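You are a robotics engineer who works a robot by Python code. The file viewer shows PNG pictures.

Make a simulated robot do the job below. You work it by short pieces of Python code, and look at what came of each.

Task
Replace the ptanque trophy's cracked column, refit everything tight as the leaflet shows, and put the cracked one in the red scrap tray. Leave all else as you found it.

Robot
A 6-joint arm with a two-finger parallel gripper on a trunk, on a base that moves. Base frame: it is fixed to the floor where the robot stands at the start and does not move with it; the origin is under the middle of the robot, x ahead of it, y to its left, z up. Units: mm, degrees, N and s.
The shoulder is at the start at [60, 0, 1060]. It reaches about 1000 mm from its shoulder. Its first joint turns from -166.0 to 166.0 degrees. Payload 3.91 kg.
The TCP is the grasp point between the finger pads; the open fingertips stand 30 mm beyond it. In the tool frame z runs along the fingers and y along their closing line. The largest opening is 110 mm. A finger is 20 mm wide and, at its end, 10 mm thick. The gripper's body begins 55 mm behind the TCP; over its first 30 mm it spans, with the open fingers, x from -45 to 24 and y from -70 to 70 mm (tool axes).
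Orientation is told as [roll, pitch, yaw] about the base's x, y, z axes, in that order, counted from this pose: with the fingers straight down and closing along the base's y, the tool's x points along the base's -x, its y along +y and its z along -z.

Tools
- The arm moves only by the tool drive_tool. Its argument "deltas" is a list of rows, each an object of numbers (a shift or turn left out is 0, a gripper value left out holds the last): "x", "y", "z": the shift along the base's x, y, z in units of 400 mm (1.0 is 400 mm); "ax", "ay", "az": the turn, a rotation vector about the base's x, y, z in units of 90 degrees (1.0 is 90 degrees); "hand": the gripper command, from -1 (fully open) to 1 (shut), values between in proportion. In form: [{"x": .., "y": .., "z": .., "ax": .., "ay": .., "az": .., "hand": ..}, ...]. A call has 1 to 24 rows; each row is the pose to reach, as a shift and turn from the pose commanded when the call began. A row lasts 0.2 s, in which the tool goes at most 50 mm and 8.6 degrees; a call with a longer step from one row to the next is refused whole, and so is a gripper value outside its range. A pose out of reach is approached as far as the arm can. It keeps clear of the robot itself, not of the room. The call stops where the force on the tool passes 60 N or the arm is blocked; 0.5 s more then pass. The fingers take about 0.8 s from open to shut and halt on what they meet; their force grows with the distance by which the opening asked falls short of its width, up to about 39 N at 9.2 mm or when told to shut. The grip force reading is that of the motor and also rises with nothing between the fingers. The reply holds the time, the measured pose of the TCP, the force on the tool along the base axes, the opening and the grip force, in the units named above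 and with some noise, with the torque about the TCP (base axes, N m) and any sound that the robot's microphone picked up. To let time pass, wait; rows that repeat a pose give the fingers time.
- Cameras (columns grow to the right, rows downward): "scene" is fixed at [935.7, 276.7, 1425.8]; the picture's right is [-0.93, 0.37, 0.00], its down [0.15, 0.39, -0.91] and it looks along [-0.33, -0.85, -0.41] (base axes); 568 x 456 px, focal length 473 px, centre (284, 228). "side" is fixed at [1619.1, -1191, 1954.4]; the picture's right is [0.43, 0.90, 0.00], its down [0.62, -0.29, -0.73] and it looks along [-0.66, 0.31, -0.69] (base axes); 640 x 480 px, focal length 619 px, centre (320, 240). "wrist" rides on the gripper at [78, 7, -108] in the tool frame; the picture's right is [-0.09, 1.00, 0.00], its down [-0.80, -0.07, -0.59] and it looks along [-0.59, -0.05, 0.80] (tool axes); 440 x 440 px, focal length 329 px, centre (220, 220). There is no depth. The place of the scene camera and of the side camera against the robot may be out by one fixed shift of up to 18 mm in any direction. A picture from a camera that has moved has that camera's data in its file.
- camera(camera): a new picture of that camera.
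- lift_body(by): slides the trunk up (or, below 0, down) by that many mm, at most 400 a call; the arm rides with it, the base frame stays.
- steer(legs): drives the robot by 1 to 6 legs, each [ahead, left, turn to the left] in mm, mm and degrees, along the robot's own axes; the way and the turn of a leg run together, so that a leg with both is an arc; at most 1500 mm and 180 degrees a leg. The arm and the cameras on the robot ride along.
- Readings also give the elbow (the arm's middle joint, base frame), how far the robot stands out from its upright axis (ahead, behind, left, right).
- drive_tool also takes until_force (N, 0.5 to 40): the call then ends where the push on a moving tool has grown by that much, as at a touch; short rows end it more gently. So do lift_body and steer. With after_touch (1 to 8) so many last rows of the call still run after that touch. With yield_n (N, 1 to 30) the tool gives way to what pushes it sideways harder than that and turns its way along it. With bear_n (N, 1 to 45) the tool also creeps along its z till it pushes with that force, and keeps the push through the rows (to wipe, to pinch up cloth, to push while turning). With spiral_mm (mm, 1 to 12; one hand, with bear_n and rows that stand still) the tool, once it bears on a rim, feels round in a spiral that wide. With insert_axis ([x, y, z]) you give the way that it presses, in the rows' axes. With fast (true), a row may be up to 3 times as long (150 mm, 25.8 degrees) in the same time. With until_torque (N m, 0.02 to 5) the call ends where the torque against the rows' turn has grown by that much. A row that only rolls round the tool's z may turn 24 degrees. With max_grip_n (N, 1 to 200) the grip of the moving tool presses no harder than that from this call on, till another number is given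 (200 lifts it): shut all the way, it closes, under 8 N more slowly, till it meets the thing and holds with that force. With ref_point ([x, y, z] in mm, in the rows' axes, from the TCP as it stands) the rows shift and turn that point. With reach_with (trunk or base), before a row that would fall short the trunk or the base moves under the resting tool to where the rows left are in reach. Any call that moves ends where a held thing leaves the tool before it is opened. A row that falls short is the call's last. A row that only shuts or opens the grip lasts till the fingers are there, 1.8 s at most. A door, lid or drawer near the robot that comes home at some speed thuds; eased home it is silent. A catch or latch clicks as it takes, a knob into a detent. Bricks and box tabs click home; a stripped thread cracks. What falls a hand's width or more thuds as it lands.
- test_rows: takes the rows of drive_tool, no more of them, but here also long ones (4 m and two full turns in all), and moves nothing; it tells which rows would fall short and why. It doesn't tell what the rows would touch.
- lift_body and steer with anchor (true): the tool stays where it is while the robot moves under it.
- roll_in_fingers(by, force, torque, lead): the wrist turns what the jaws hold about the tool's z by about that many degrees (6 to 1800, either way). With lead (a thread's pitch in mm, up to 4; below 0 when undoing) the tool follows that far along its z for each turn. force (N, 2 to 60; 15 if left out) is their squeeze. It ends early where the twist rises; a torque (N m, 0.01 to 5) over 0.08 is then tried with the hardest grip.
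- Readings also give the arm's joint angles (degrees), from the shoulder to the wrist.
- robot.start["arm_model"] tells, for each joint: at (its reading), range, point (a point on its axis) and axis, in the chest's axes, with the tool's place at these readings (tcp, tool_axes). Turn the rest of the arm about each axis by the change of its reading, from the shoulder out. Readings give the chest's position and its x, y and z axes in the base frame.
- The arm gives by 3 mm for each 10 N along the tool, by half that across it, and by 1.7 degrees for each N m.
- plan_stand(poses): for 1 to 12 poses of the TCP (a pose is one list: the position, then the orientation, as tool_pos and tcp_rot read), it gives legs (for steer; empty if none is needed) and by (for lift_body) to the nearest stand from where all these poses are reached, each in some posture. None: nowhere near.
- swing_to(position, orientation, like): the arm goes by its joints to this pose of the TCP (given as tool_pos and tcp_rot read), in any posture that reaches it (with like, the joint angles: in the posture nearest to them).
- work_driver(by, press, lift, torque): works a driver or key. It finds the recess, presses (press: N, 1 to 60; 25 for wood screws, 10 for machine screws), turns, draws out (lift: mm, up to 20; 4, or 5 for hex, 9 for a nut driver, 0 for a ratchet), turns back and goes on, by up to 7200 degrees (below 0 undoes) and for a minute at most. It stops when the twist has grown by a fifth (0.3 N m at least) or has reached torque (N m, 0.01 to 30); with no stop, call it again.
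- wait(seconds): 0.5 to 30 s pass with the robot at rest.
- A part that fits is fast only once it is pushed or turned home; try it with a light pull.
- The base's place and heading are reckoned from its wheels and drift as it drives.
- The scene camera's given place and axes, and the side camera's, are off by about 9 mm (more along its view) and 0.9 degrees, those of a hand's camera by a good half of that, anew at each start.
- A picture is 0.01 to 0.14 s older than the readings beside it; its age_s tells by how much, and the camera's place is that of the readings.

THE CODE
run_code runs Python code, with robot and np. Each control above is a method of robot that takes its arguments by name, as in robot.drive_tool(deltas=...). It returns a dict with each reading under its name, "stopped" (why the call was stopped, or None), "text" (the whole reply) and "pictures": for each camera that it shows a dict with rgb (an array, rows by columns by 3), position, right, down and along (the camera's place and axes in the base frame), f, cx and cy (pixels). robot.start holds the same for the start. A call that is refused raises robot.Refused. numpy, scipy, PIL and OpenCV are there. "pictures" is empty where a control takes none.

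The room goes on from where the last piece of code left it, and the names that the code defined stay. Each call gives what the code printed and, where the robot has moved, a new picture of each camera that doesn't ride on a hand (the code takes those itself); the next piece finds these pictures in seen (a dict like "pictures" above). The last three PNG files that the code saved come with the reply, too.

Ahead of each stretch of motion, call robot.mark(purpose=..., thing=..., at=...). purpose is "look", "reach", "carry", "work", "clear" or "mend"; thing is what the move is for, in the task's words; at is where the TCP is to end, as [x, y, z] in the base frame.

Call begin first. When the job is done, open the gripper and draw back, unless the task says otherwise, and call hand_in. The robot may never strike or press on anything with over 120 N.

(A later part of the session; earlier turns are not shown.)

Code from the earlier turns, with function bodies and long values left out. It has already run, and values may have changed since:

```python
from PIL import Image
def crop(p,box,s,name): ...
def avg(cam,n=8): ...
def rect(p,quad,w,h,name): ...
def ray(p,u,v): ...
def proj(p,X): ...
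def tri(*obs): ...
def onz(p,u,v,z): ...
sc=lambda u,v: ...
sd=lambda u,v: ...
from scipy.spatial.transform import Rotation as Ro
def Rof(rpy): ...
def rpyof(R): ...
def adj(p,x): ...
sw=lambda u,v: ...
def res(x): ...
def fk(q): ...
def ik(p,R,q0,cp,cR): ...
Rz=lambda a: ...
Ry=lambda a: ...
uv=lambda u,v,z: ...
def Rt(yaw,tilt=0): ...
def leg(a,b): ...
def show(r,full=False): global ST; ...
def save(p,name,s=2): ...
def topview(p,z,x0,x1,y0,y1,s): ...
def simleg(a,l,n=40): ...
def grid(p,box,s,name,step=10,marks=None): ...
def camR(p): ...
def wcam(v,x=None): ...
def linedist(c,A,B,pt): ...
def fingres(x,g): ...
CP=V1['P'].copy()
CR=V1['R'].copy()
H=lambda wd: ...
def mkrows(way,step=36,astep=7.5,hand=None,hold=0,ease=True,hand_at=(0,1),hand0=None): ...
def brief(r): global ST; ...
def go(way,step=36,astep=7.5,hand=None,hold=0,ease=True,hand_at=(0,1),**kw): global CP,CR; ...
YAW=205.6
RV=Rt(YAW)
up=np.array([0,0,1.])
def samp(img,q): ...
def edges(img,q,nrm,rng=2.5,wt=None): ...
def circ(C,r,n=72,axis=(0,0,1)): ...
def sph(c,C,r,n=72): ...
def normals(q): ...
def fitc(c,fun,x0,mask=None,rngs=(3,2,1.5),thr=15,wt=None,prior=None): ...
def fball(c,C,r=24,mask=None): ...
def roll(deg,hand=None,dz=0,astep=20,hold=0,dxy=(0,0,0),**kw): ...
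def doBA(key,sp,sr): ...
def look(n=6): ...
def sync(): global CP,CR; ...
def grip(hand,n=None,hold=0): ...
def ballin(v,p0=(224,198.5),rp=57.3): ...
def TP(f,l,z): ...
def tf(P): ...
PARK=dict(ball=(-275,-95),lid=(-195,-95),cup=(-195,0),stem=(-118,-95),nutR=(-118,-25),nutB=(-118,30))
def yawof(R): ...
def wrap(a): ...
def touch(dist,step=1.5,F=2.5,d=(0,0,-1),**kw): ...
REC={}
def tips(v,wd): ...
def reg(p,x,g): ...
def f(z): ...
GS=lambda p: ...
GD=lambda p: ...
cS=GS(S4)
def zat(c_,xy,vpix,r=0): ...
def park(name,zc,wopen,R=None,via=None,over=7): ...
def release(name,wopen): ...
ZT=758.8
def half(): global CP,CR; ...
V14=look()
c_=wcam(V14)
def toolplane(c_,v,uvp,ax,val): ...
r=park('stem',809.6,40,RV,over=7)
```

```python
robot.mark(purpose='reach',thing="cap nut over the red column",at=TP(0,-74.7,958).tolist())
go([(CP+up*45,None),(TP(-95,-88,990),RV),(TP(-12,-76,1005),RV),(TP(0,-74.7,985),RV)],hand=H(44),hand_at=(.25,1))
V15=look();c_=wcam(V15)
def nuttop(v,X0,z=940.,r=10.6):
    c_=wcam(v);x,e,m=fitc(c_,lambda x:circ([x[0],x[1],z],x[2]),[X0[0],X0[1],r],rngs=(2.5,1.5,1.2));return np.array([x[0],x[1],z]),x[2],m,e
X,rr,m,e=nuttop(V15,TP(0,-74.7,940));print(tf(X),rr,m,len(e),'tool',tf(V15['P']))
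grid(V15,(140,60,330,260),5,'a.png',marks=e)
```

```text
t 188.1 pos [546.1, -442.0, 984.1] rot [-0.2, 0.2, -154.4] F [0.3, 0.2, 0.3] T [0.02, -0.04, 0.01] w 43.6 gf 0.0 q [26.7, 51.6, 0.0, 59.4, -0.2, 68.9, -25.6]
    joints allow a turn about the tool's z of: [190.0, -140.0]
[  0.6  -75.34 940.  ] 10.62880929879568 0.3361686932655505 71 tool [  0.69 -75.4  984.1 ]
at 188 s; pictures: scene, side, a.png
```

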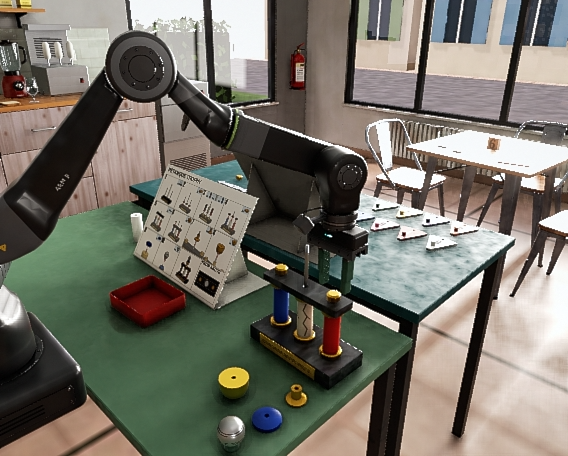

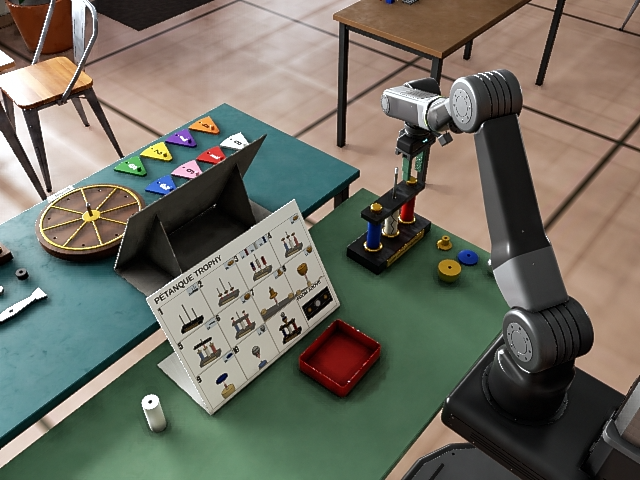

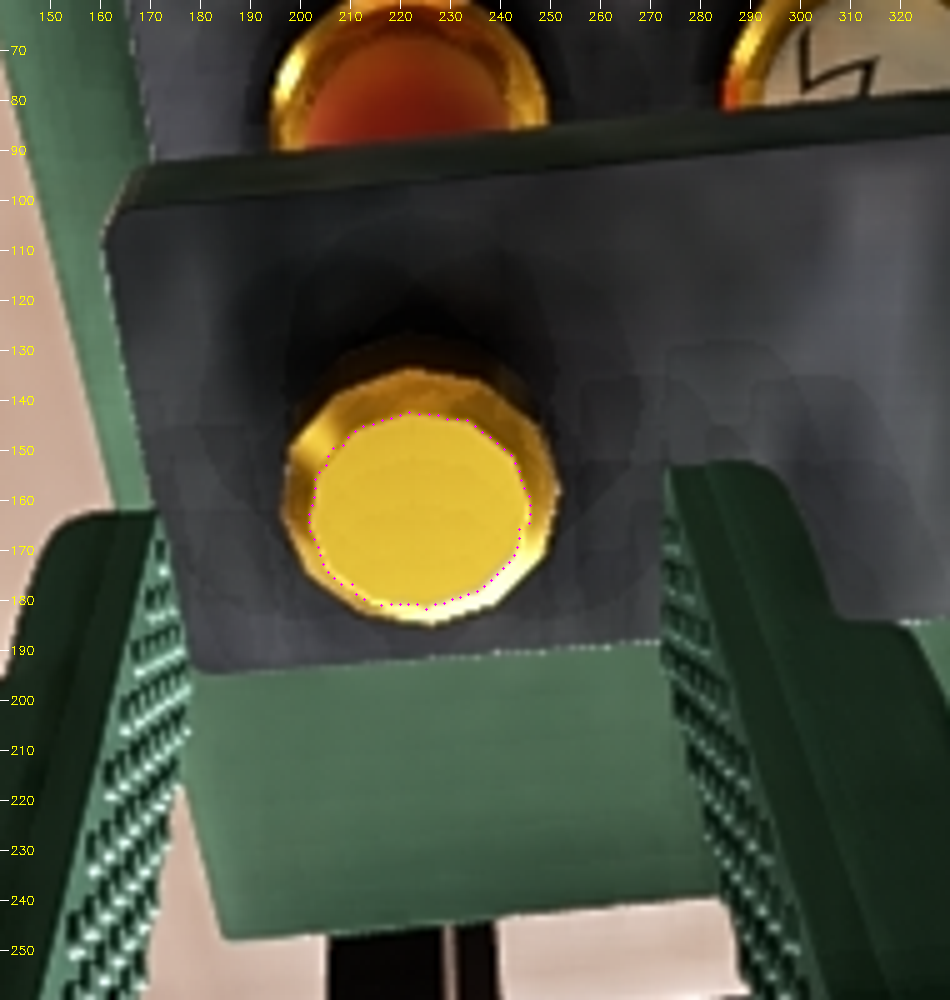

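```python
go([(CP-up*26.3,None)],step=12,hand=H(38))
v=look(3);X,rr,m,e=nuttop(v,X);print(tf(X),rr,m,'in tool',v['R'].T@(X-v['P']))
r=grip(1,30,hold=1);REC['nutR_on']=look()
assert 23<r['grip_width']<29 and np.linalg.norm(r['mean force'])<6
robot.mark(purpose='work',thing="cap nut over the red column (unscrew)",at=CP.tolist())
r=roll(4,astep=2,ease=False)
```

```text
t 189.4 pos [545.2, -442.0, 957.8] rot [0.1, -0.3, -154.4] F [-0.6, -0.4, 0.0] T [0.0, -0.02, 0.01] w 38.7 gf 0.1 q [26.9, 53.3, 0.0, 60.6, 0.3, 65.9, -26.1]
    joints allow a turn about the tool's z of: [190.0, -140.0]
[  1.39 -75.66 940.  ] 10.950035155036622 0.3100623391027575 in tool [ 0.21  0.09 17.8 ]
t 190.5 pos [545.1, -442.3, 957.6] rot [0.1, -0.4, -154.4] F [2.1, -0.5, 0.2] T [0.02, 0.07, 0.0] w 28.0 gf 26.7 q [26.9, 53.3, 0.0, 60.7, 0.3, 65.7, -26.0]
    mean force: [-0.49, -0.24, -0.05] | joints allow a turn about the tool's z of: [190.0, -140.0]
t 191.2 pos [545.1, -442.3, 957.6] rot [0.2, -0.4, -150.6] F [0.5, 0.9, 1.1] T [0.02, 0.03, -0.09] w 28.0 gf 27.1 q [26.9, 53.3, 0.0, 60.6, 0.3, 65.7, -29.9]
    joints allow a turn about the tool's z of: [200.0, -140.0]
at 191 s; pictures: scene, side
```

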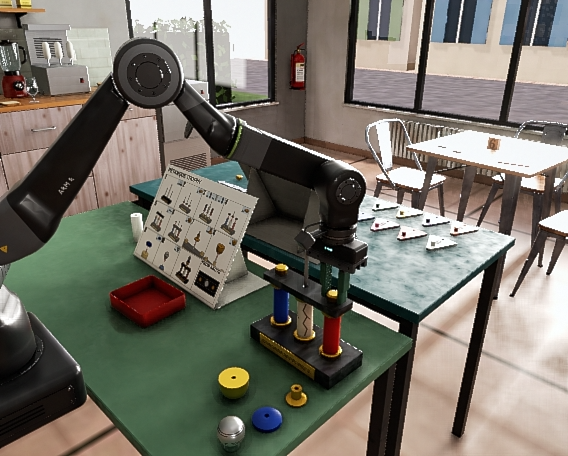

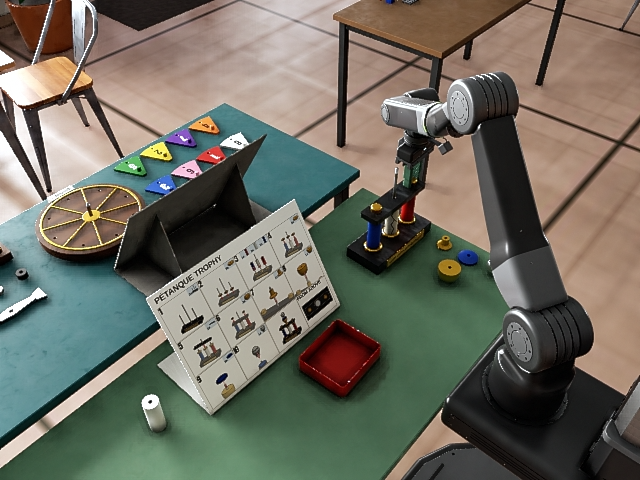

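```python
r=brief(robot.roll_in_fingers(by=-1800,force=15,lead=-1.5));sync()
v=look(4)
Image.fromarray(v['rgb']).resize((880,880)).save('a.png')
grid(avg('scene',4),(285,215,375,330),8,'b.png')
```

```text
t 251.6 pos [546.9, -442.0, 961.8] rot [-0.2, -1.0, -30.1] F [0.5, 0.0, -0.3] T [-0.02, 0.03, 0.0] w 44.2 gf 0.1 q [27.0, 53.4, 0.0, 59.8, 0.6, 67.4, -150.6]
    mean force: [0.53, -0.11, 0.29] | fingers rolled: -840.0 | strokes: 6
at 252 s; pictures: scene, side, a.png, b.png
```

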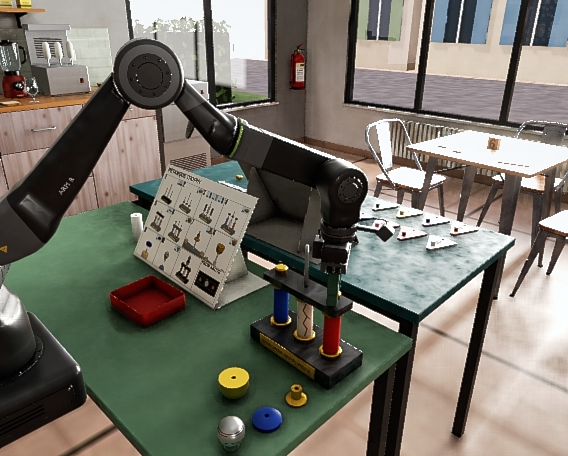

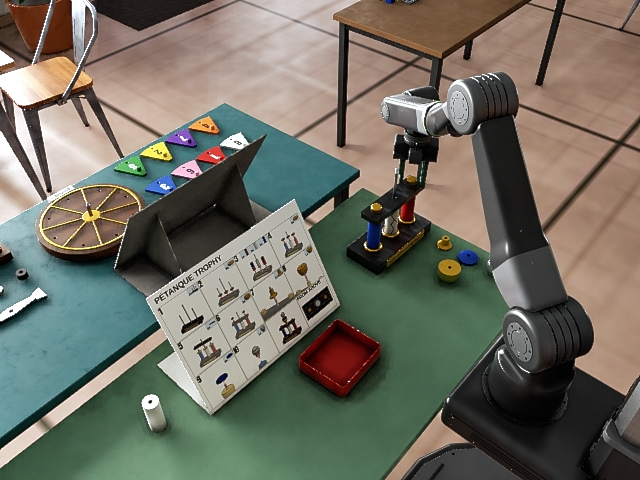

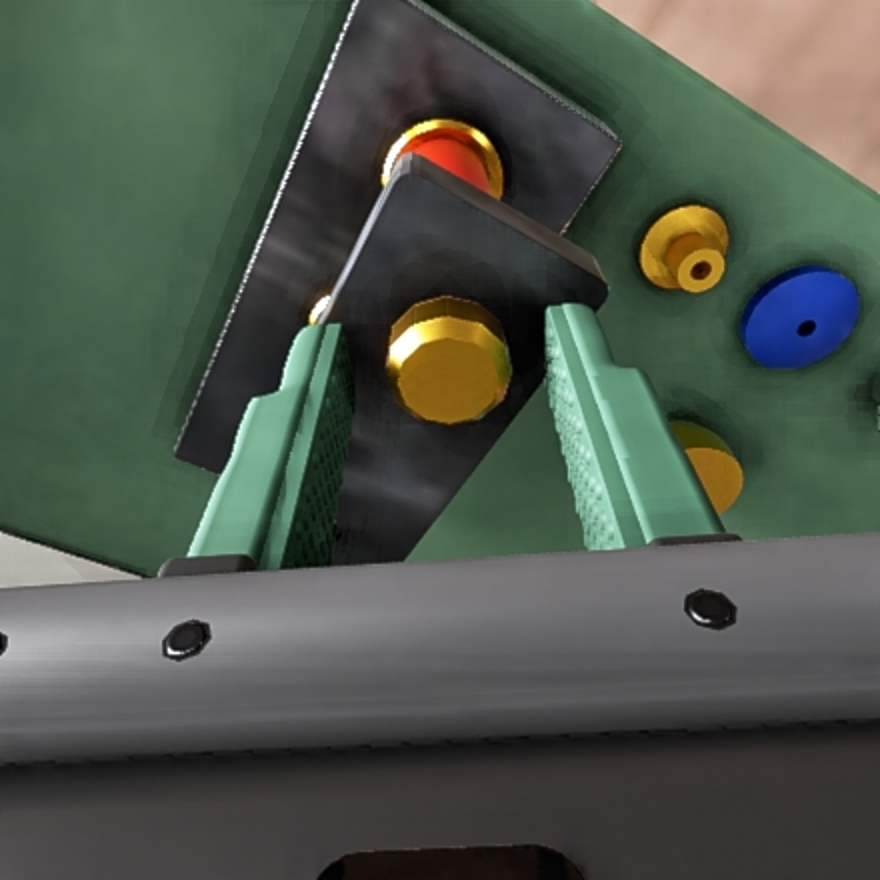

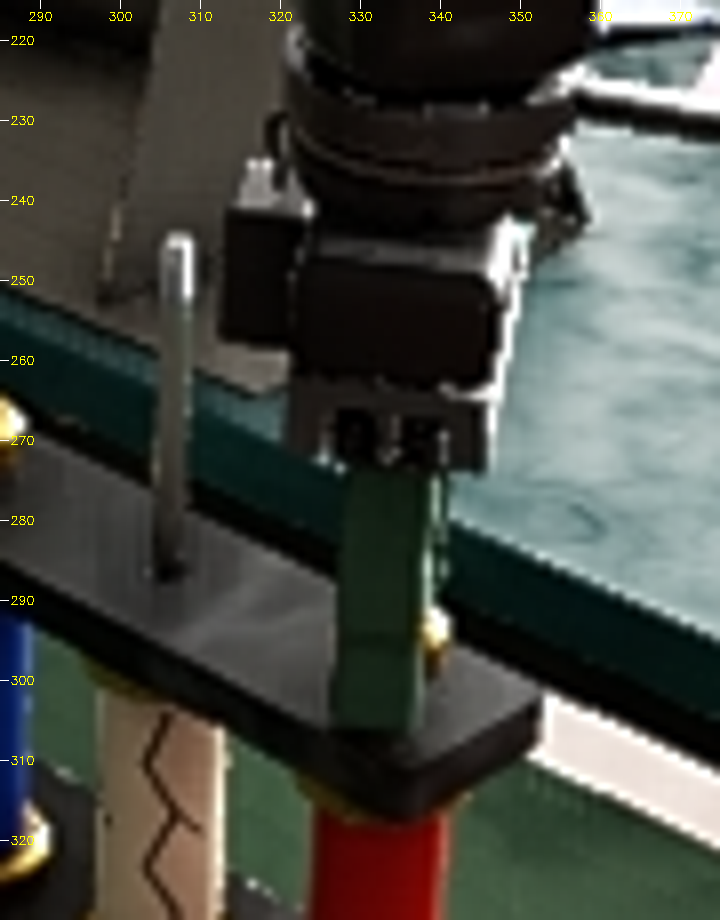

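```python
r=brief(robot.roll_in_fingers(by=-1800,force=15,lead=-1.5));sync()
v=look(4);REC['nutR_off']=v
grid(v,(140,90,320,260),5,'a.png')
```

```text
t 305.5 pos [546.7, -441.7, 967.9] rot [0.0, -1.0, -30.0] F [0.8, 0.4, -0.7] T [0.02, 0.05, -0.02] w 27.8 gf 12.7 q [27.0, 53.1, 0.0, 59.4, 0.5, 68.3, -150.6]
    fingers rolled: -600.0 | strokes: 6 | stopped: it has come off its thread and is still held
at 306 s; pictures: scene, side, a.png
```

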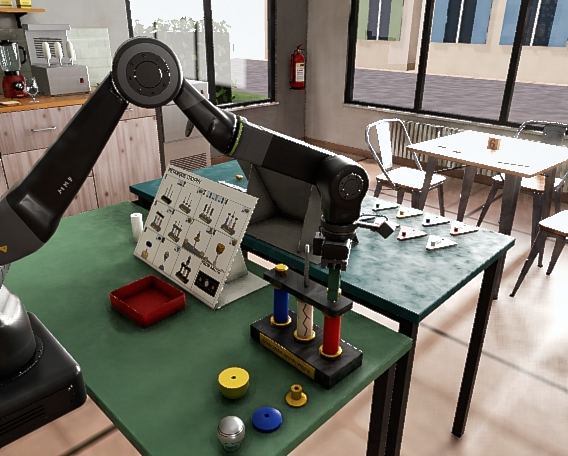

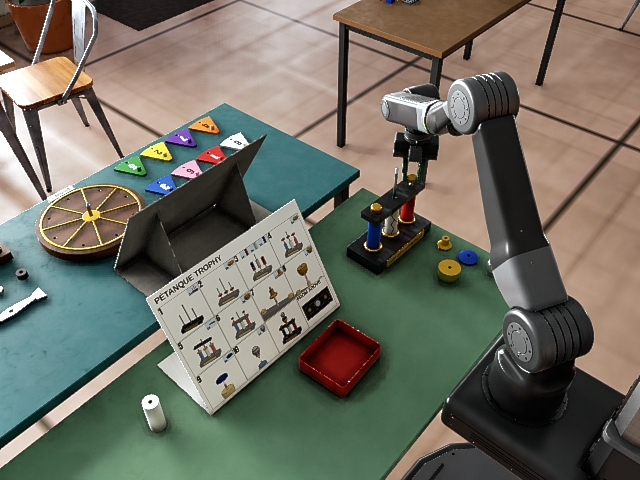

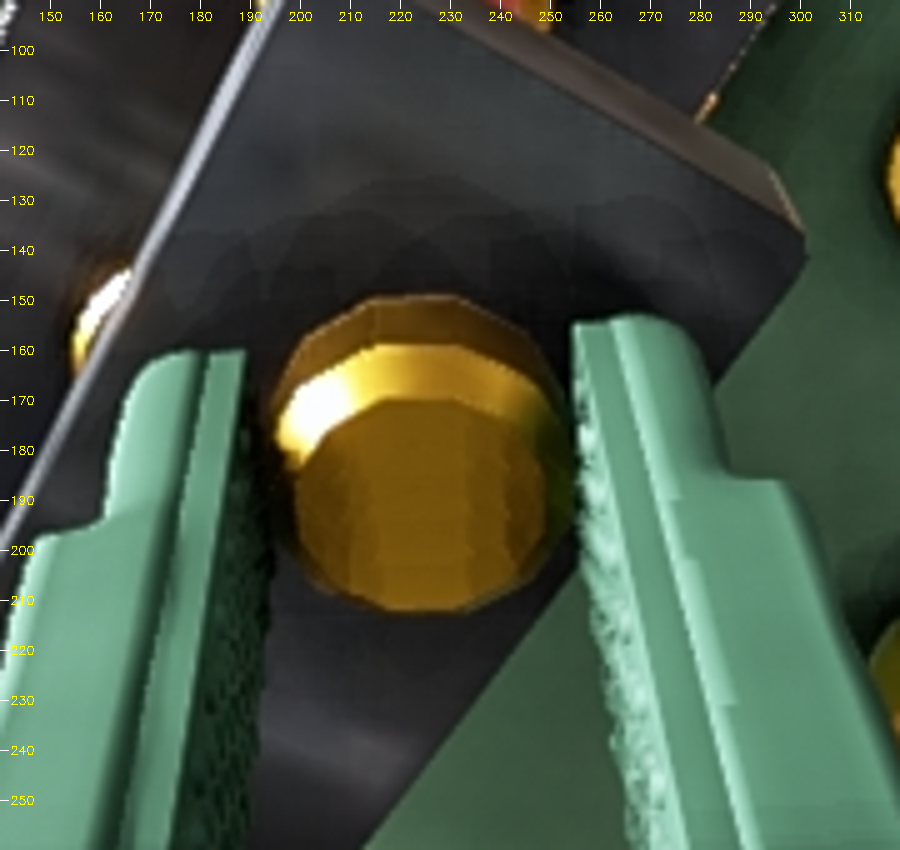

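```python
def nutin(v,p0=(224,191),rt=10.9):
    c_=wcam(v);o,d=ray(c_,*p0);X0=o+d*rt*329/25.3
    x,e,m=fitc(c_,lambda x:circ(x,rt),X0,rngs=(3,2,1.3),thr=8);return x,v['R'].T@(x-v['P']),m,len(e)
print(nutin(REC['nutR_on']),nutin(REC['nutR_off']))
def slerp(A,B,f): return Ro.from_rotvec(f*Ro.from_matrix(B@A.T).as_rotvec()).as_matrix()@A
def parknut(name,l0):
    f_,l_=PARK[name];zc=ZT+34
    robot.mark(purpose='carry',thing="cap nut (set aside on the table)",at=TP(f_,l_,zc).tolist())
    go([(CP+up*24,None),(TP(-85,(l0+l_)/2,990),slerp(CR,RV,.5)),(TP(f_,l_,900),RV),(TP(f_,l_,zc+8),RV)],astep=8)
    r=touch(15,1.5,2.5);REC[name+'_down']=look(4)
    return r,zc
r,zc=parknut('nutR',-75)
if r['stopped'] and abs(r['tool_pos'][2]-zc)<5:
    release("cap nut",44);REC['nutR_park']=look(4)
    robot.mark(purpose='reach',thing="cap nut over the blue column",at=TP(0,74.7,958).tolist())
    go([(CP+up*45,None),(TP(-100,40,985),RV),(TP(-14,73,1005),RV),(TP(0.5,74.4,985),RV)])
    V16=look()
    X,rr,m,e=nuttop(V16,TP(0,74.7,940));print(tf(X),rr,m,len(e),'tool',tf(V16['P']))
    Image.fromarray(np.hstack([grid(REC['nutR_park'],(140,90,320,260),4,None),grid(V16,(140,90,320,260),4,None,marks=e)])).save('a.png')
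```

```text
(array([ 545.81, -442.07,  941.39]), array([ 0.85,  0.07, 16.21]), 0.3103657979949799, 61) (array([ 547.64, -442.37,  949.63]), array([-0.83, -0.11, 18.28]), 0.23801543435305658, 69)
t 310.1 pos [674.5, -436.2, 803.1] rot [-0.2, 0.1, -154.5] F [-0.5, 0.5, -0.8] T [0.02, 0.01, 0.04] w 27.3 gf 29.2 q [27.4, 57.3, 0.0, 88.4, -0.3, 34.1, -26.1]
    joints allow a turn about the tool's z of: [200.0, -140.0]
t 312.1 pos [674.6, -436.4, 794.2] rot [-0.2, 0.1, -154.5] F [0.5, 0.8, -0.6] T [0.01, 0.01, -0.01] w 27.3 gf 29.8 q [27.5, 58.5, 0.0, 88.2, -0.3, 33.1, -26.2]
    joints allow a turn about the tool's z of: [200.0, -140.0] | stopped in row 8: the force on the tool changed by as much as was asked; the commanded pose now lies on the row's line, as far along as the tool got
t 312.9 pos [674.9, -436.9, 794.3] rot [-0.1, 0.1, -154.5] F [-0.2, -0.5, -0.7] T [0.01, 0.02, -0.02] w 44.5 gf 0.0 q [27.4, 58.5, 0.0, 88.2, -0.3, 33.2, -26.2]
    mean force: [0.27, -0.07, -0.22] | joints allow a turn about the tool's z of: [200.0, -140.0]
t 315.6 pos [611.9, -578.8, 983.3] rot [0.1, -0.1, -154.5] F [0.0, -0.1, -0.5] T [-0.01, 0.01, 0.0] w 44.5 gf 0.0 q [13.0, 44.4, 0.0, 73.5, 0.1, 62.1, -12.1]
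    joints allow a turn about the tool's z of: [180.0, -160.0]
[ -0.05  75.7  940.  ] 10.924163079636676 0.2043066953089438 63 tool [  0.46  76.4  983.3 ]
at 316 s; pictures: scene, side, a.png
```

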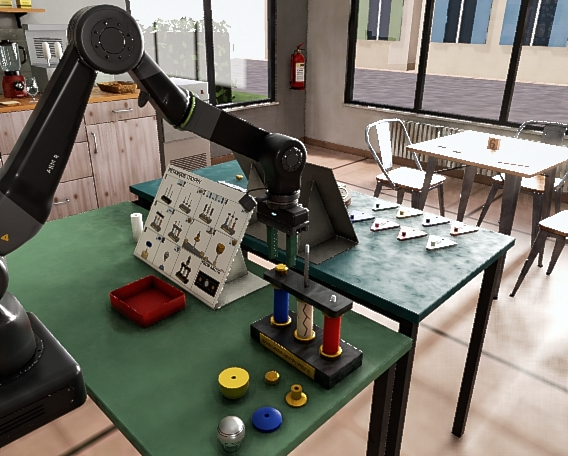

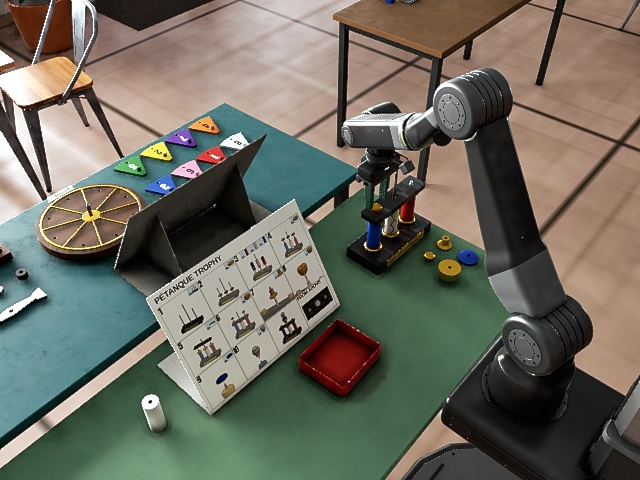

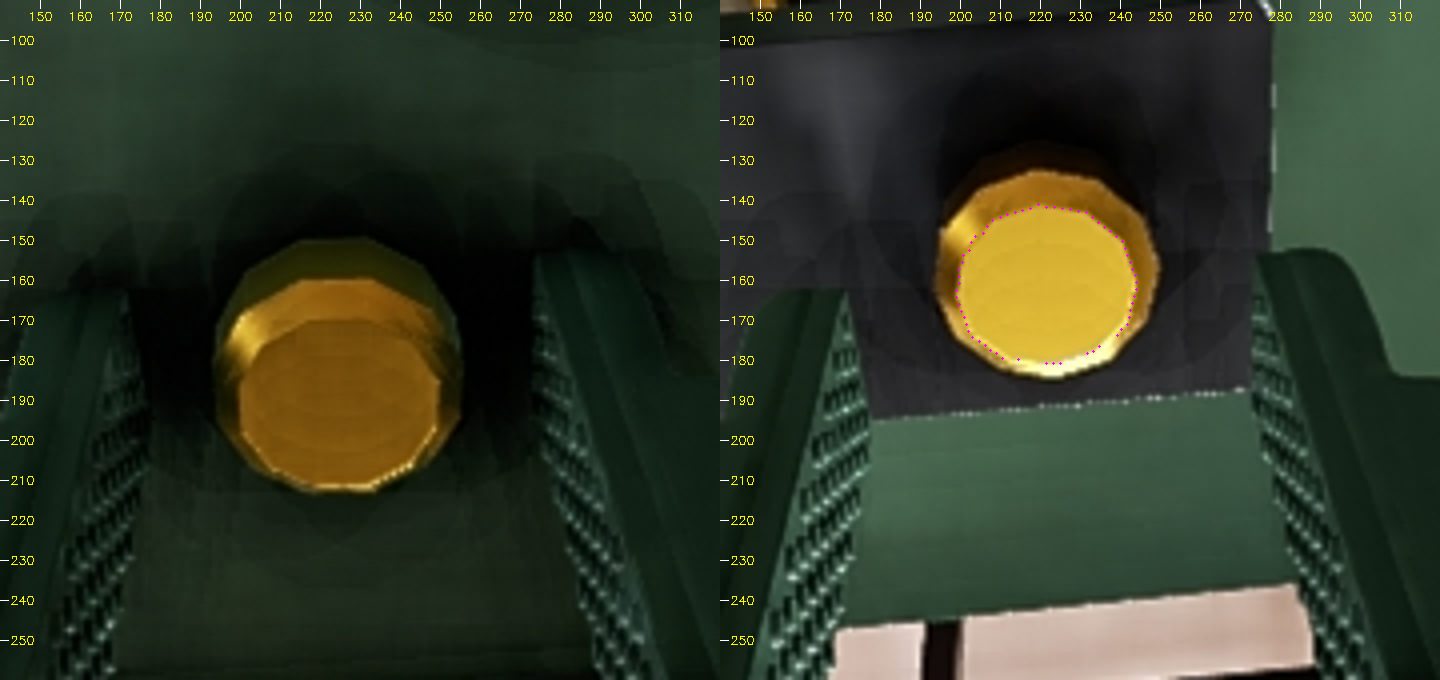

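```python
half()
go([(TP(0.0,75.3,957.5),RV)],step=12,hand=H(38))
v=look(3);X,rr,m,e=nuttop(v,X);print(tf(X),rr,m,'in tool',v['R'].T@(X-v['P']))
assert np.abs((v['R'].T@(X-v['P']))[:2]).max()<1.8
r=grip(1,30,hold=1);REC['nutB_on']=look()
assert 23<r['grip_width']<30 and np.linalg.norm(r['mean force'])<6
robot.mark(purpose='work',thing="cap nut over the blue column (unscrew)",at=CP.tolist())
r=brief(robot.roll_in_fingers(by=-1800,force=15,lead=-1.5));sync()
if 'come off' not in r['text'] and not r['stopped']:
    r=brief(robot.roll_in_fingers(by=-1800,force=15,lead=-1.5));sync()
v=look(4);REC['nutB_off']=v;print(nutin(v))
grid(v,(140,90,320,260),5,'a.png')
```

```text
t 316.6 pos [611.9, -575.2, 957.5] rot [0.2, 0.2, -154.5] F [-0.4, -0.3, -0.2] T [-0.04, -0.02, 0.01] w 38.3 gf 0.0 q [13.1, 46.4, 0.0, 74.7, 0.2, 59.0, -12.2]
    joints allow a turn about the tool's z of: [180.0, -160.0]
[ -0.28  74.29 940.  ] 10.936068027961054 0.5042069430754471 in tool [-0.88  1.07 17.5 ]
t 317.8 pos [611.5, -574.9, 957.7] rot [0.0, 0.0, -154.5] F [0.2, 2.0, 2.3] T [0.01, 0.06, -0.03] w 27.8 gf 26.7 q [13.1, 46.4, 0.0, 74.8, -0.1, 58.8, -12.0]
    mean force: [0.13, 0.57, 0.86] | joints allow a turn about the tool's z of: [180.0, -160.0]
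t 389.7 pos [611.5, -577.1, 961.3] rot [0.4, -0.1, -14.3] F [0.1, -0.1, 0.3] T [-0.04, 0.02, -0.01] w 44.1 gf 0.1 q [12.9, 46.1, 0.0, 74.6, -0.4, 59.5, -151.8]
    mean force: [0.39, 0.59, -0.22] | fingers rolled: -1040.0 | strokes: 7
t 419.5 pos [612.6, -577.1, 966.2] rot [0.4, -0.1, -14.3] F [0.3, 0.2, -0.8] T [0.01, -0.02, 0.02] w 28.2 gf 14.5 q [12.9, 45.7, 0.0, 74.4, -0.4, 60.0, -151.9]
    fingers rolled: -360.0 | strokes: 3 | stopped: it has come off its thread and is still held
(array([ 613.45, -577.32,  947.27]), array([-0.85, -0.13, 18.93]), 0.2228102349369509, 68)
at 420 s; pictures: scene, side, a.png
```

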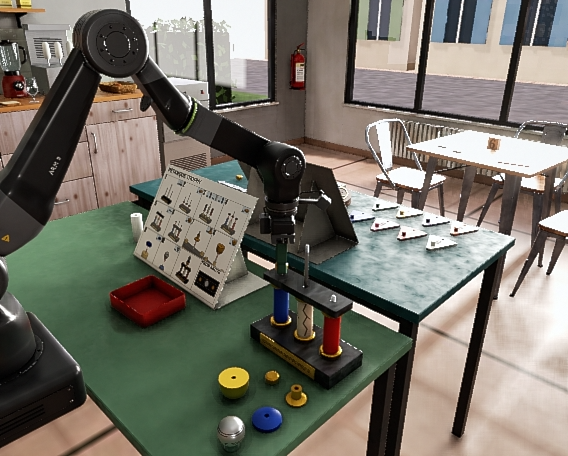

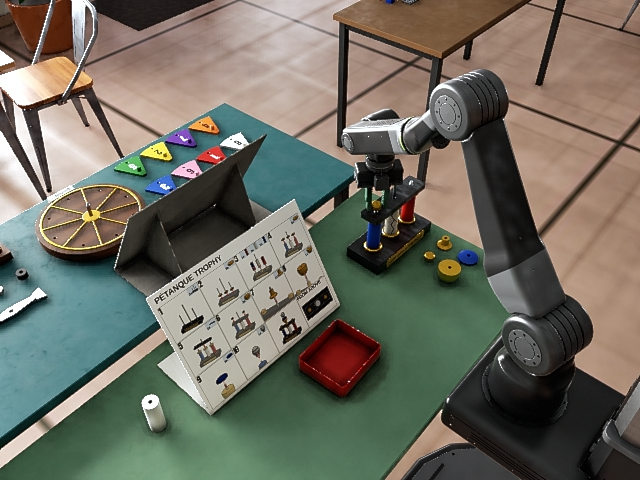

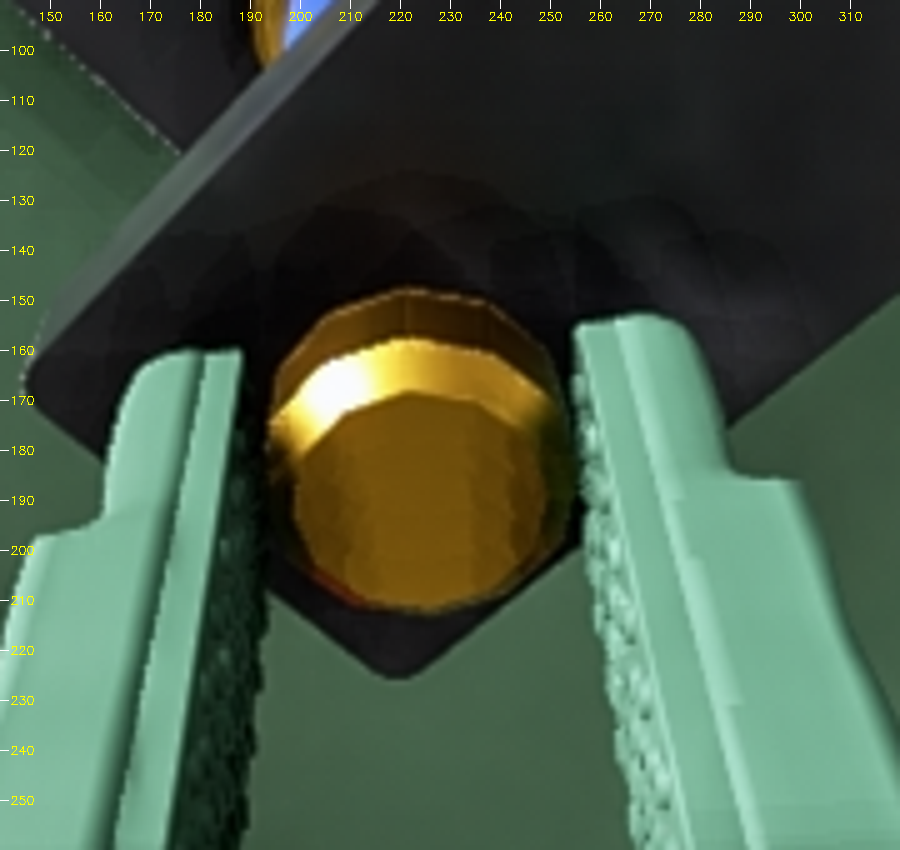

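```python
r,zc=parknut('nutB',75)
if r['stopped'] and abs(r['tool_pos'][2]-zc)<5:
    release("cap nut",44);REC['nutB_park']=look(4)
    RP=Rt(YAW-90)
    robot.mark(purpose='reach',thing="trophy's top plate",at=TP(0,-36,940).tolist())
    go([(CP+up*45,None),(TP(-115,-5,985),slerp(RV,RP,.6)),(TP(-15,-37,1015),RP),(TP(0,-36,990),RP)],hand=H(72),hand_at=(.25,1))
    V17=look();c_=wcam(V17)
    pl=[TP(a,b,924) for a in(-26,26) for b in np.linspace(-103,103,15)]
    grid(V17,(100,0,350,290),4,'a.png',marks=proj(c_,np.r_[pl,circ(TP(0,0,924),4.5,12),circ(TP(0,-75,924),4.5,12)]))
    grid(avg('scene',4),(255,195,375,330),8,'b.png')
```

```text
t 424.4 pos [700.0, -483.5, 802.0] rot [0.1, 0.1, -154.2] F [0.6, 0.0, -2.1] T [-0.02, -0.01, 0.0] w 27.7 gf 29.9 q [21.9, 55.8, 0.0, 93.4, -0.1, 31.0, -21.1]
    joints allow a turn about the tool's z of: [190.0, -150.0]
t 426.5 pos [698.2, -485.0, 793.8] rot [0.1, 0.2, -154.2] F [-0.3, -0.9, 0.1] T [-0.02, -0.01, -0.02] w 27.7 gf 29.9 q [21.6, 57.0, 0.0, 93.2, -0.1, 30.0, -20.8]
    joints allow a turn about the tool's z of: [190.0, -150.0] | stopped in row 8: the force on the tool changed by as much as was asked; the commanded pose now lies on the row's line, as far along as the tool got
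t 427.2 pos [698.2, -485.1, 794.0] rot [0.1, 0.2, -154.2] F [0.1, 0.9, 0.0] T [0.02, -0.01, -0.02] w 43.7 gf 0.1 q [21.6, 57.0, 0.0, 93.1, 0.0, 30.1, -20.8]
    mean force: [-0.16, 0.34, -0.56] | joints allow a turn about the tool's z of: [190.0, -150.0]
t 430.9 pos [563.7, -475.7, 989.0] rot [-0.3, -0.1, 115.8] F [0.7, 0.0, -0.5] T [0.0, 0.01, -0.02] w 71.8 gf 0.0 q [23.4, 49.0, 0.0, 63.8, -0.3, 67.4, 67.4]
    joints allow a turn about the tool's z of: [100.0, -240.0]
at 431 s; pictures: scene, side, a.png, b.png
```

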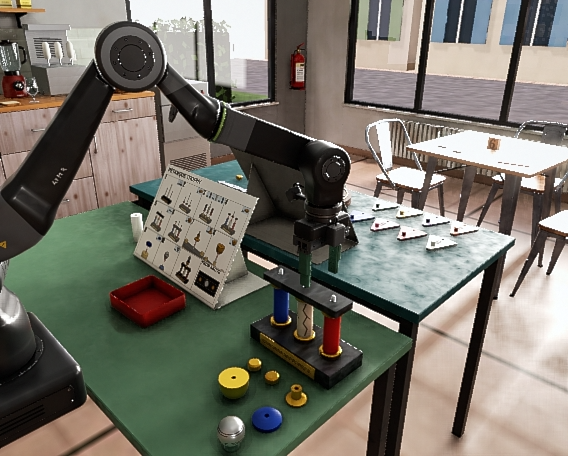

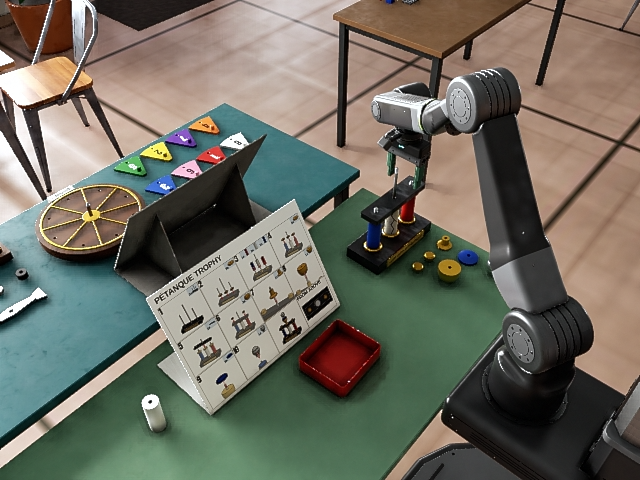

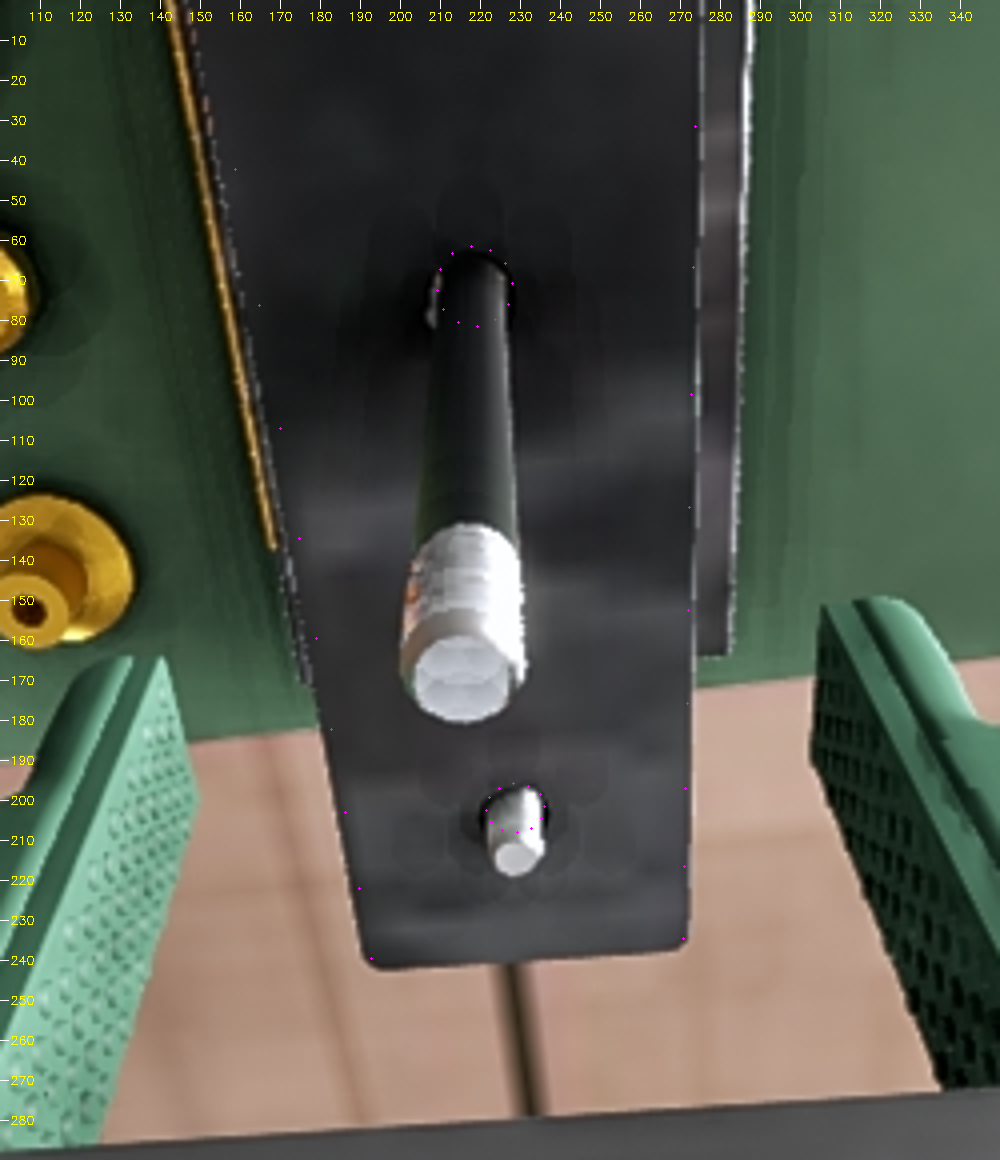

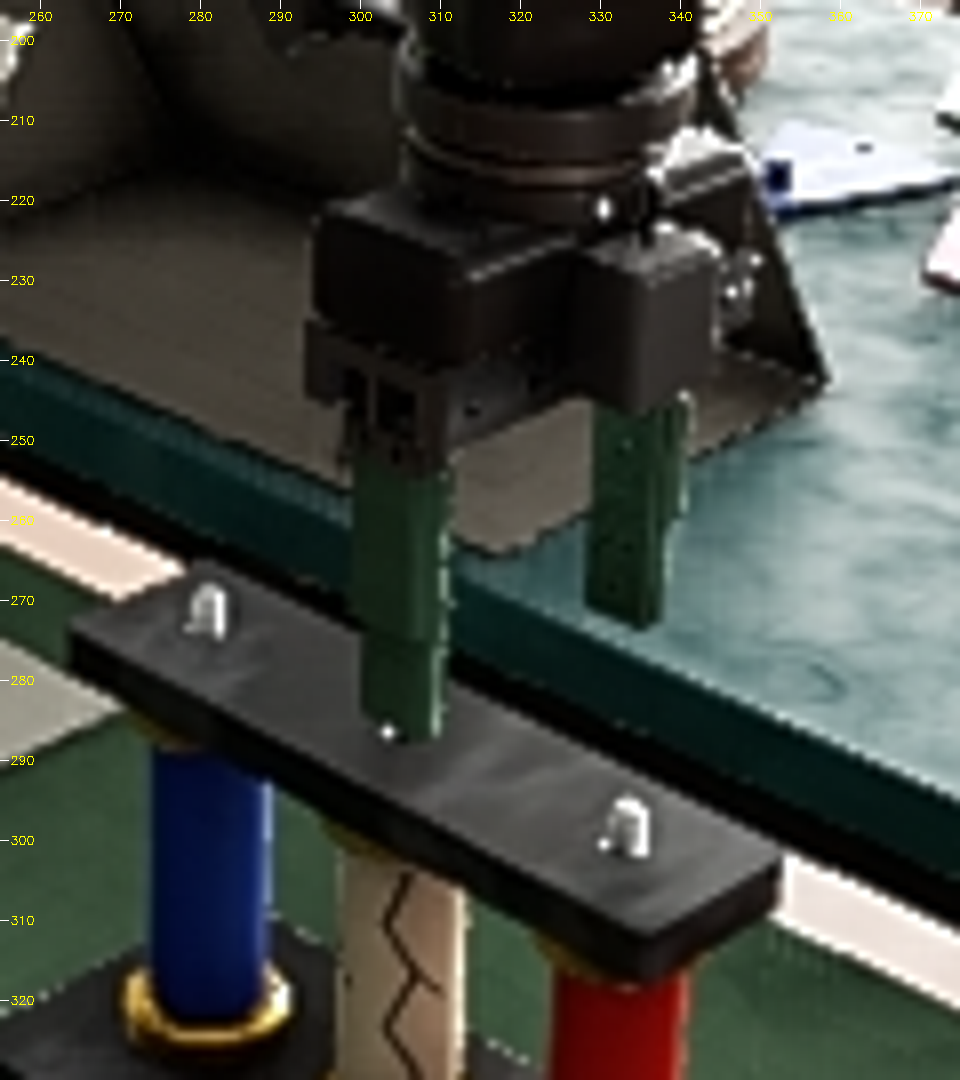

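```python
cx=TP(-26.5,-104,0)
print([zat(cS,cx.copy(),vp) for vp in(311.7,318)])
half()
r=go([(TP(0,-36.5,943),RP)],step=5,until_force=5,hand=H(68))
assert not r['stopped']
r=grip(1,200,hold=2);REC['plate_on']=look()
robot.mark(purpose='carry',thing="trophy's top plate (set aside on the table)",at=TP(-125,135,791).tolist())
assert 48<r['grip_width']<56 and np.linalg.norm(r['mean force'])<7
r=go([(CP+up*30,None)],step=6,hold=2)
REC['plate_mid']=look()
Image.fromarray(np.hstack([grid(REC[k],(120,0,330,290),3.3,None) for k in('plate_on','plate_mid')])).save('a.png')
grid(avg('scene',4),(255,195,375,330),8,'b.png')
```

```text
[np.float64(923.9000000000418), np.float64(909.6000000000386)]
t 433.5 pos [563.1, -477.9, 942.6] rot [-0.3, -0.1, 115.8] F [-0.4, -0.6, 0.4] T [-0.03, 0.03, 0.05] w 67.9 gf 0.1 q [23.4, 52.5, 0.0, 65.5, -0.3, 62.2, 67.5]
    joints allow a turn about the tool's z of: [100.0, -240.0]
t 434.7 pos [563.6, -477.5, 943.2] rot [0.0, 0.1, 115.4] F [0.1, -0.1, 1.2] T [-0.11, -0.1, -0.05] w 54.9 gf 39.0 q [23.5, 52.2, 0.0, 65.8, 0.1, 61.8, 67.6]
    mean force: [0.2, -0.07, -0.18] | joints allow a turn about the tool's z of: [100.0, -240.0]
t 436.4 pos [565.3, -477.6, 972.6] rot [0.0, 0.0, 115.5] F [-1.5, 0.1, -4.4] T [0.17, 0.1, -0.05] w 54.9 gf 39.2 q [23.5, 49.8, 0.0, 64.9, 0.0, 65.1, 67.6]
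    mean force: [-1.14, 0.34, -4.96] | joints allow a turn about the tool's z of: [100.0, -240.0]
at 436 s; pictures: scene, side, a.png, b.png
```

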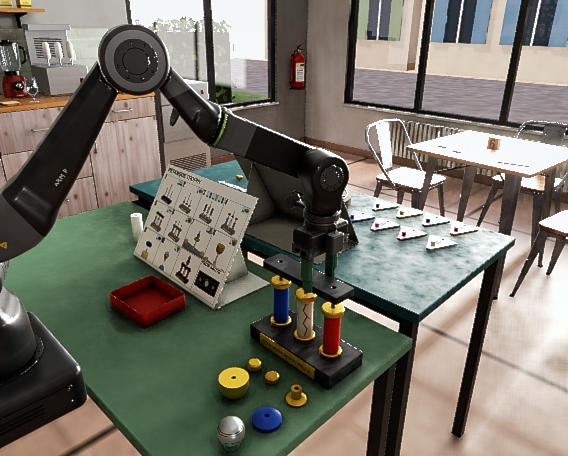

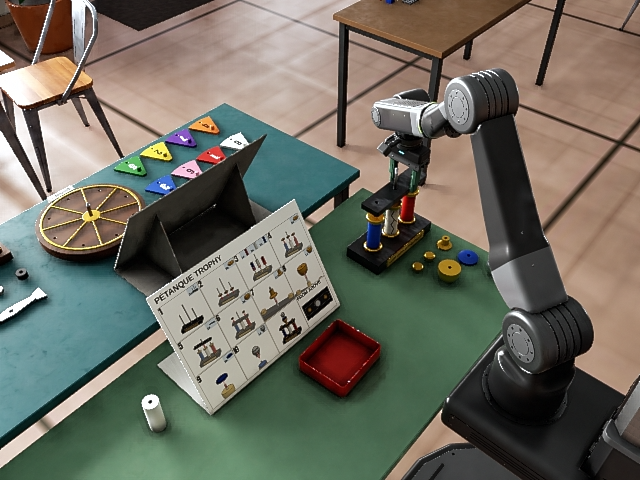

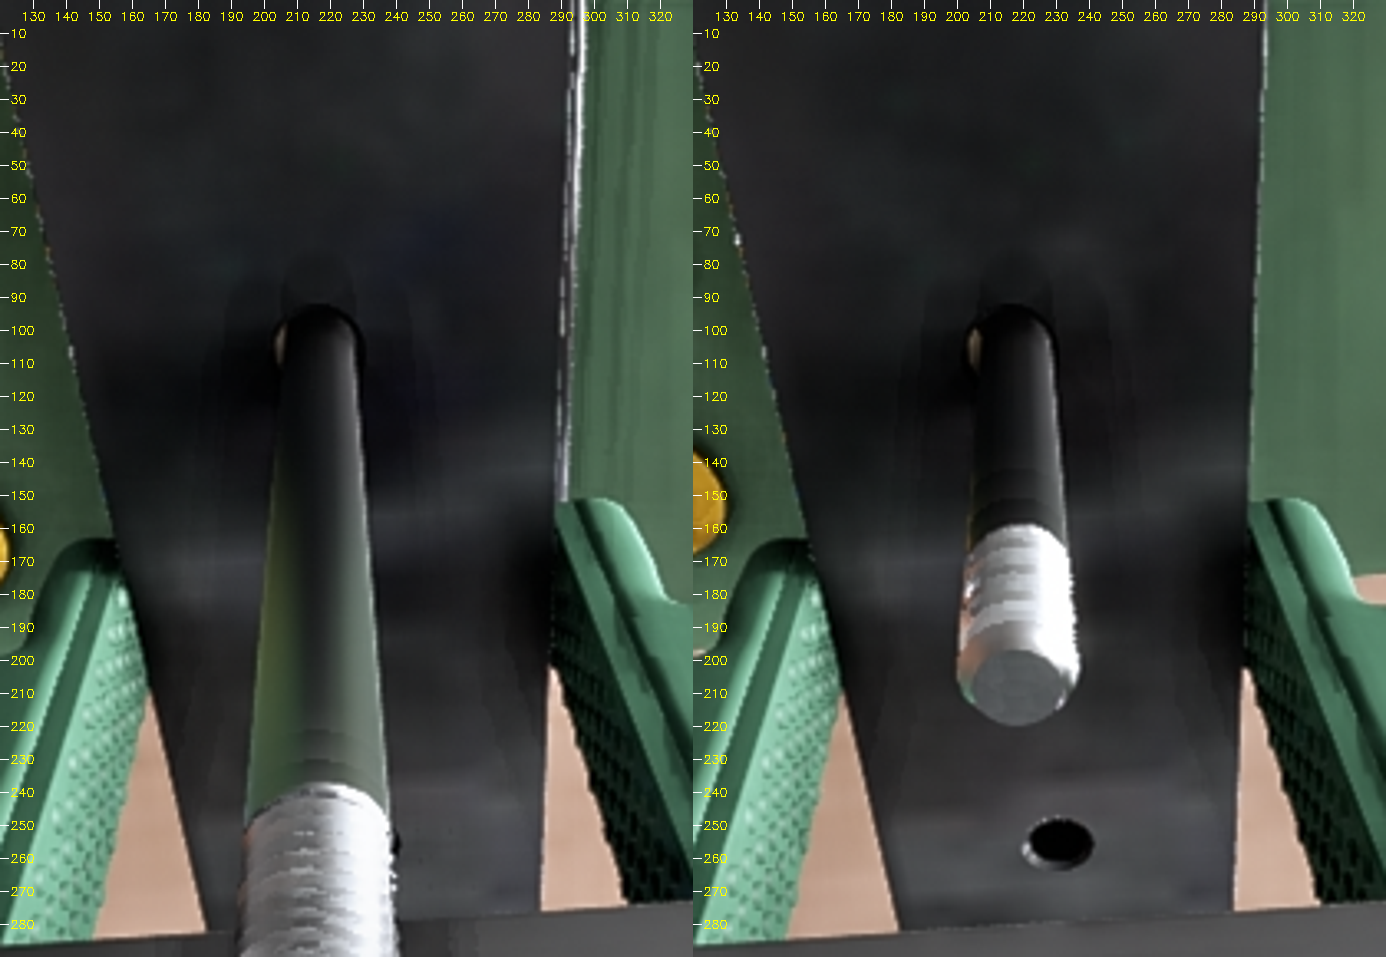

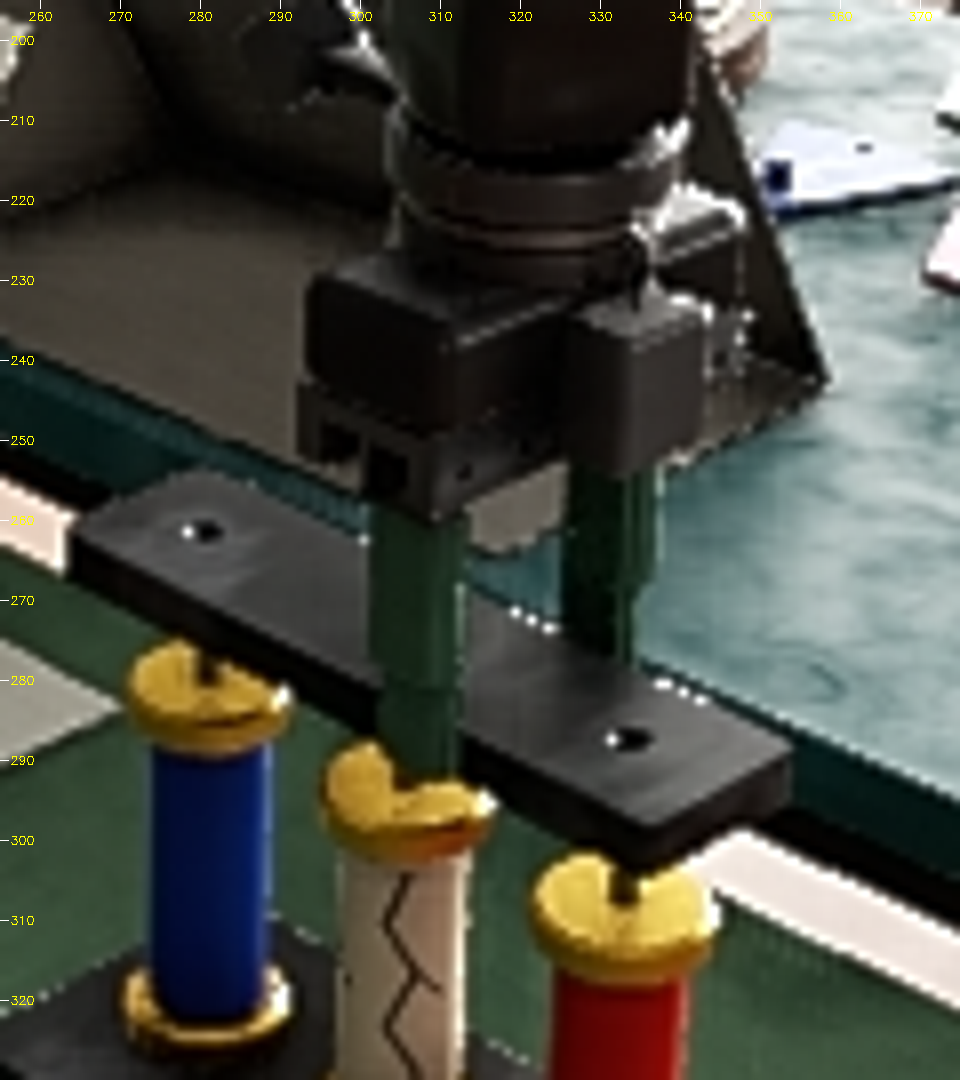

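```python
go([(CP+up*92,None)],step=15)
REC['plate_off']=look()
PARK['plate']=(-125,135)
go([(TP(-100,60,1060),None),(TP(-125,135,900),None),(TP(-125,135,800),None)],step=28)
r=touch(15,1.5,5)
REC['plate_down']=look()
Image.fromarray(np.hstack([grid(REC[k],(120,0,330,290),3.3,None) for k in('plate_off','plate_down')])).save('a.png')
```

```text
t 438.5 pos [563.2, -477.8, 1063.4] rot [-0.1, 0.1, 115.5] F [0.3, 0.0, -4.4] T [0.14, 0.07, 0.0] w 54.9 gf 39.2 q [23.5, 44.4, 0.0, 58.9, 0.0, 76.6, 67.6]
    joints allow a turn about the tool's z of: [100.0, -240.0]
t 442.2 pos [751.2, -578.5, 801.1] rot [-0.1, 0.0, 115.5] F [0.2, -0.5, -4.6] T [0.1, 0.08, 0.05] w 54.9 gf 38.7 q [8.5, 53.6, 0.0, 102.1, 0.0, 24.2, 82.4]
    joints allow a turn about the tool's z of: [90.0, -250.0]
t 443.9 pos [750.9, -579.8, 795.0] rot [0.0, 0.2, 115.7] F [-0.4, 0.2, -4.0] T [0.16, 0.06, 0.04] w 54.9 gf 38.6 q [8.5, 54.6, 0.0, 101.8, 0.4, 23.6, 82.2]
    joints allow a turn about the tool's z of: [90.0, -250.0] | stopped in row 6: the force on the tool changed by as much as was asked; the commanded pose now lies on the row's line, as far along as the tool got
at 444 s; pictures: scene, side, a.png
```

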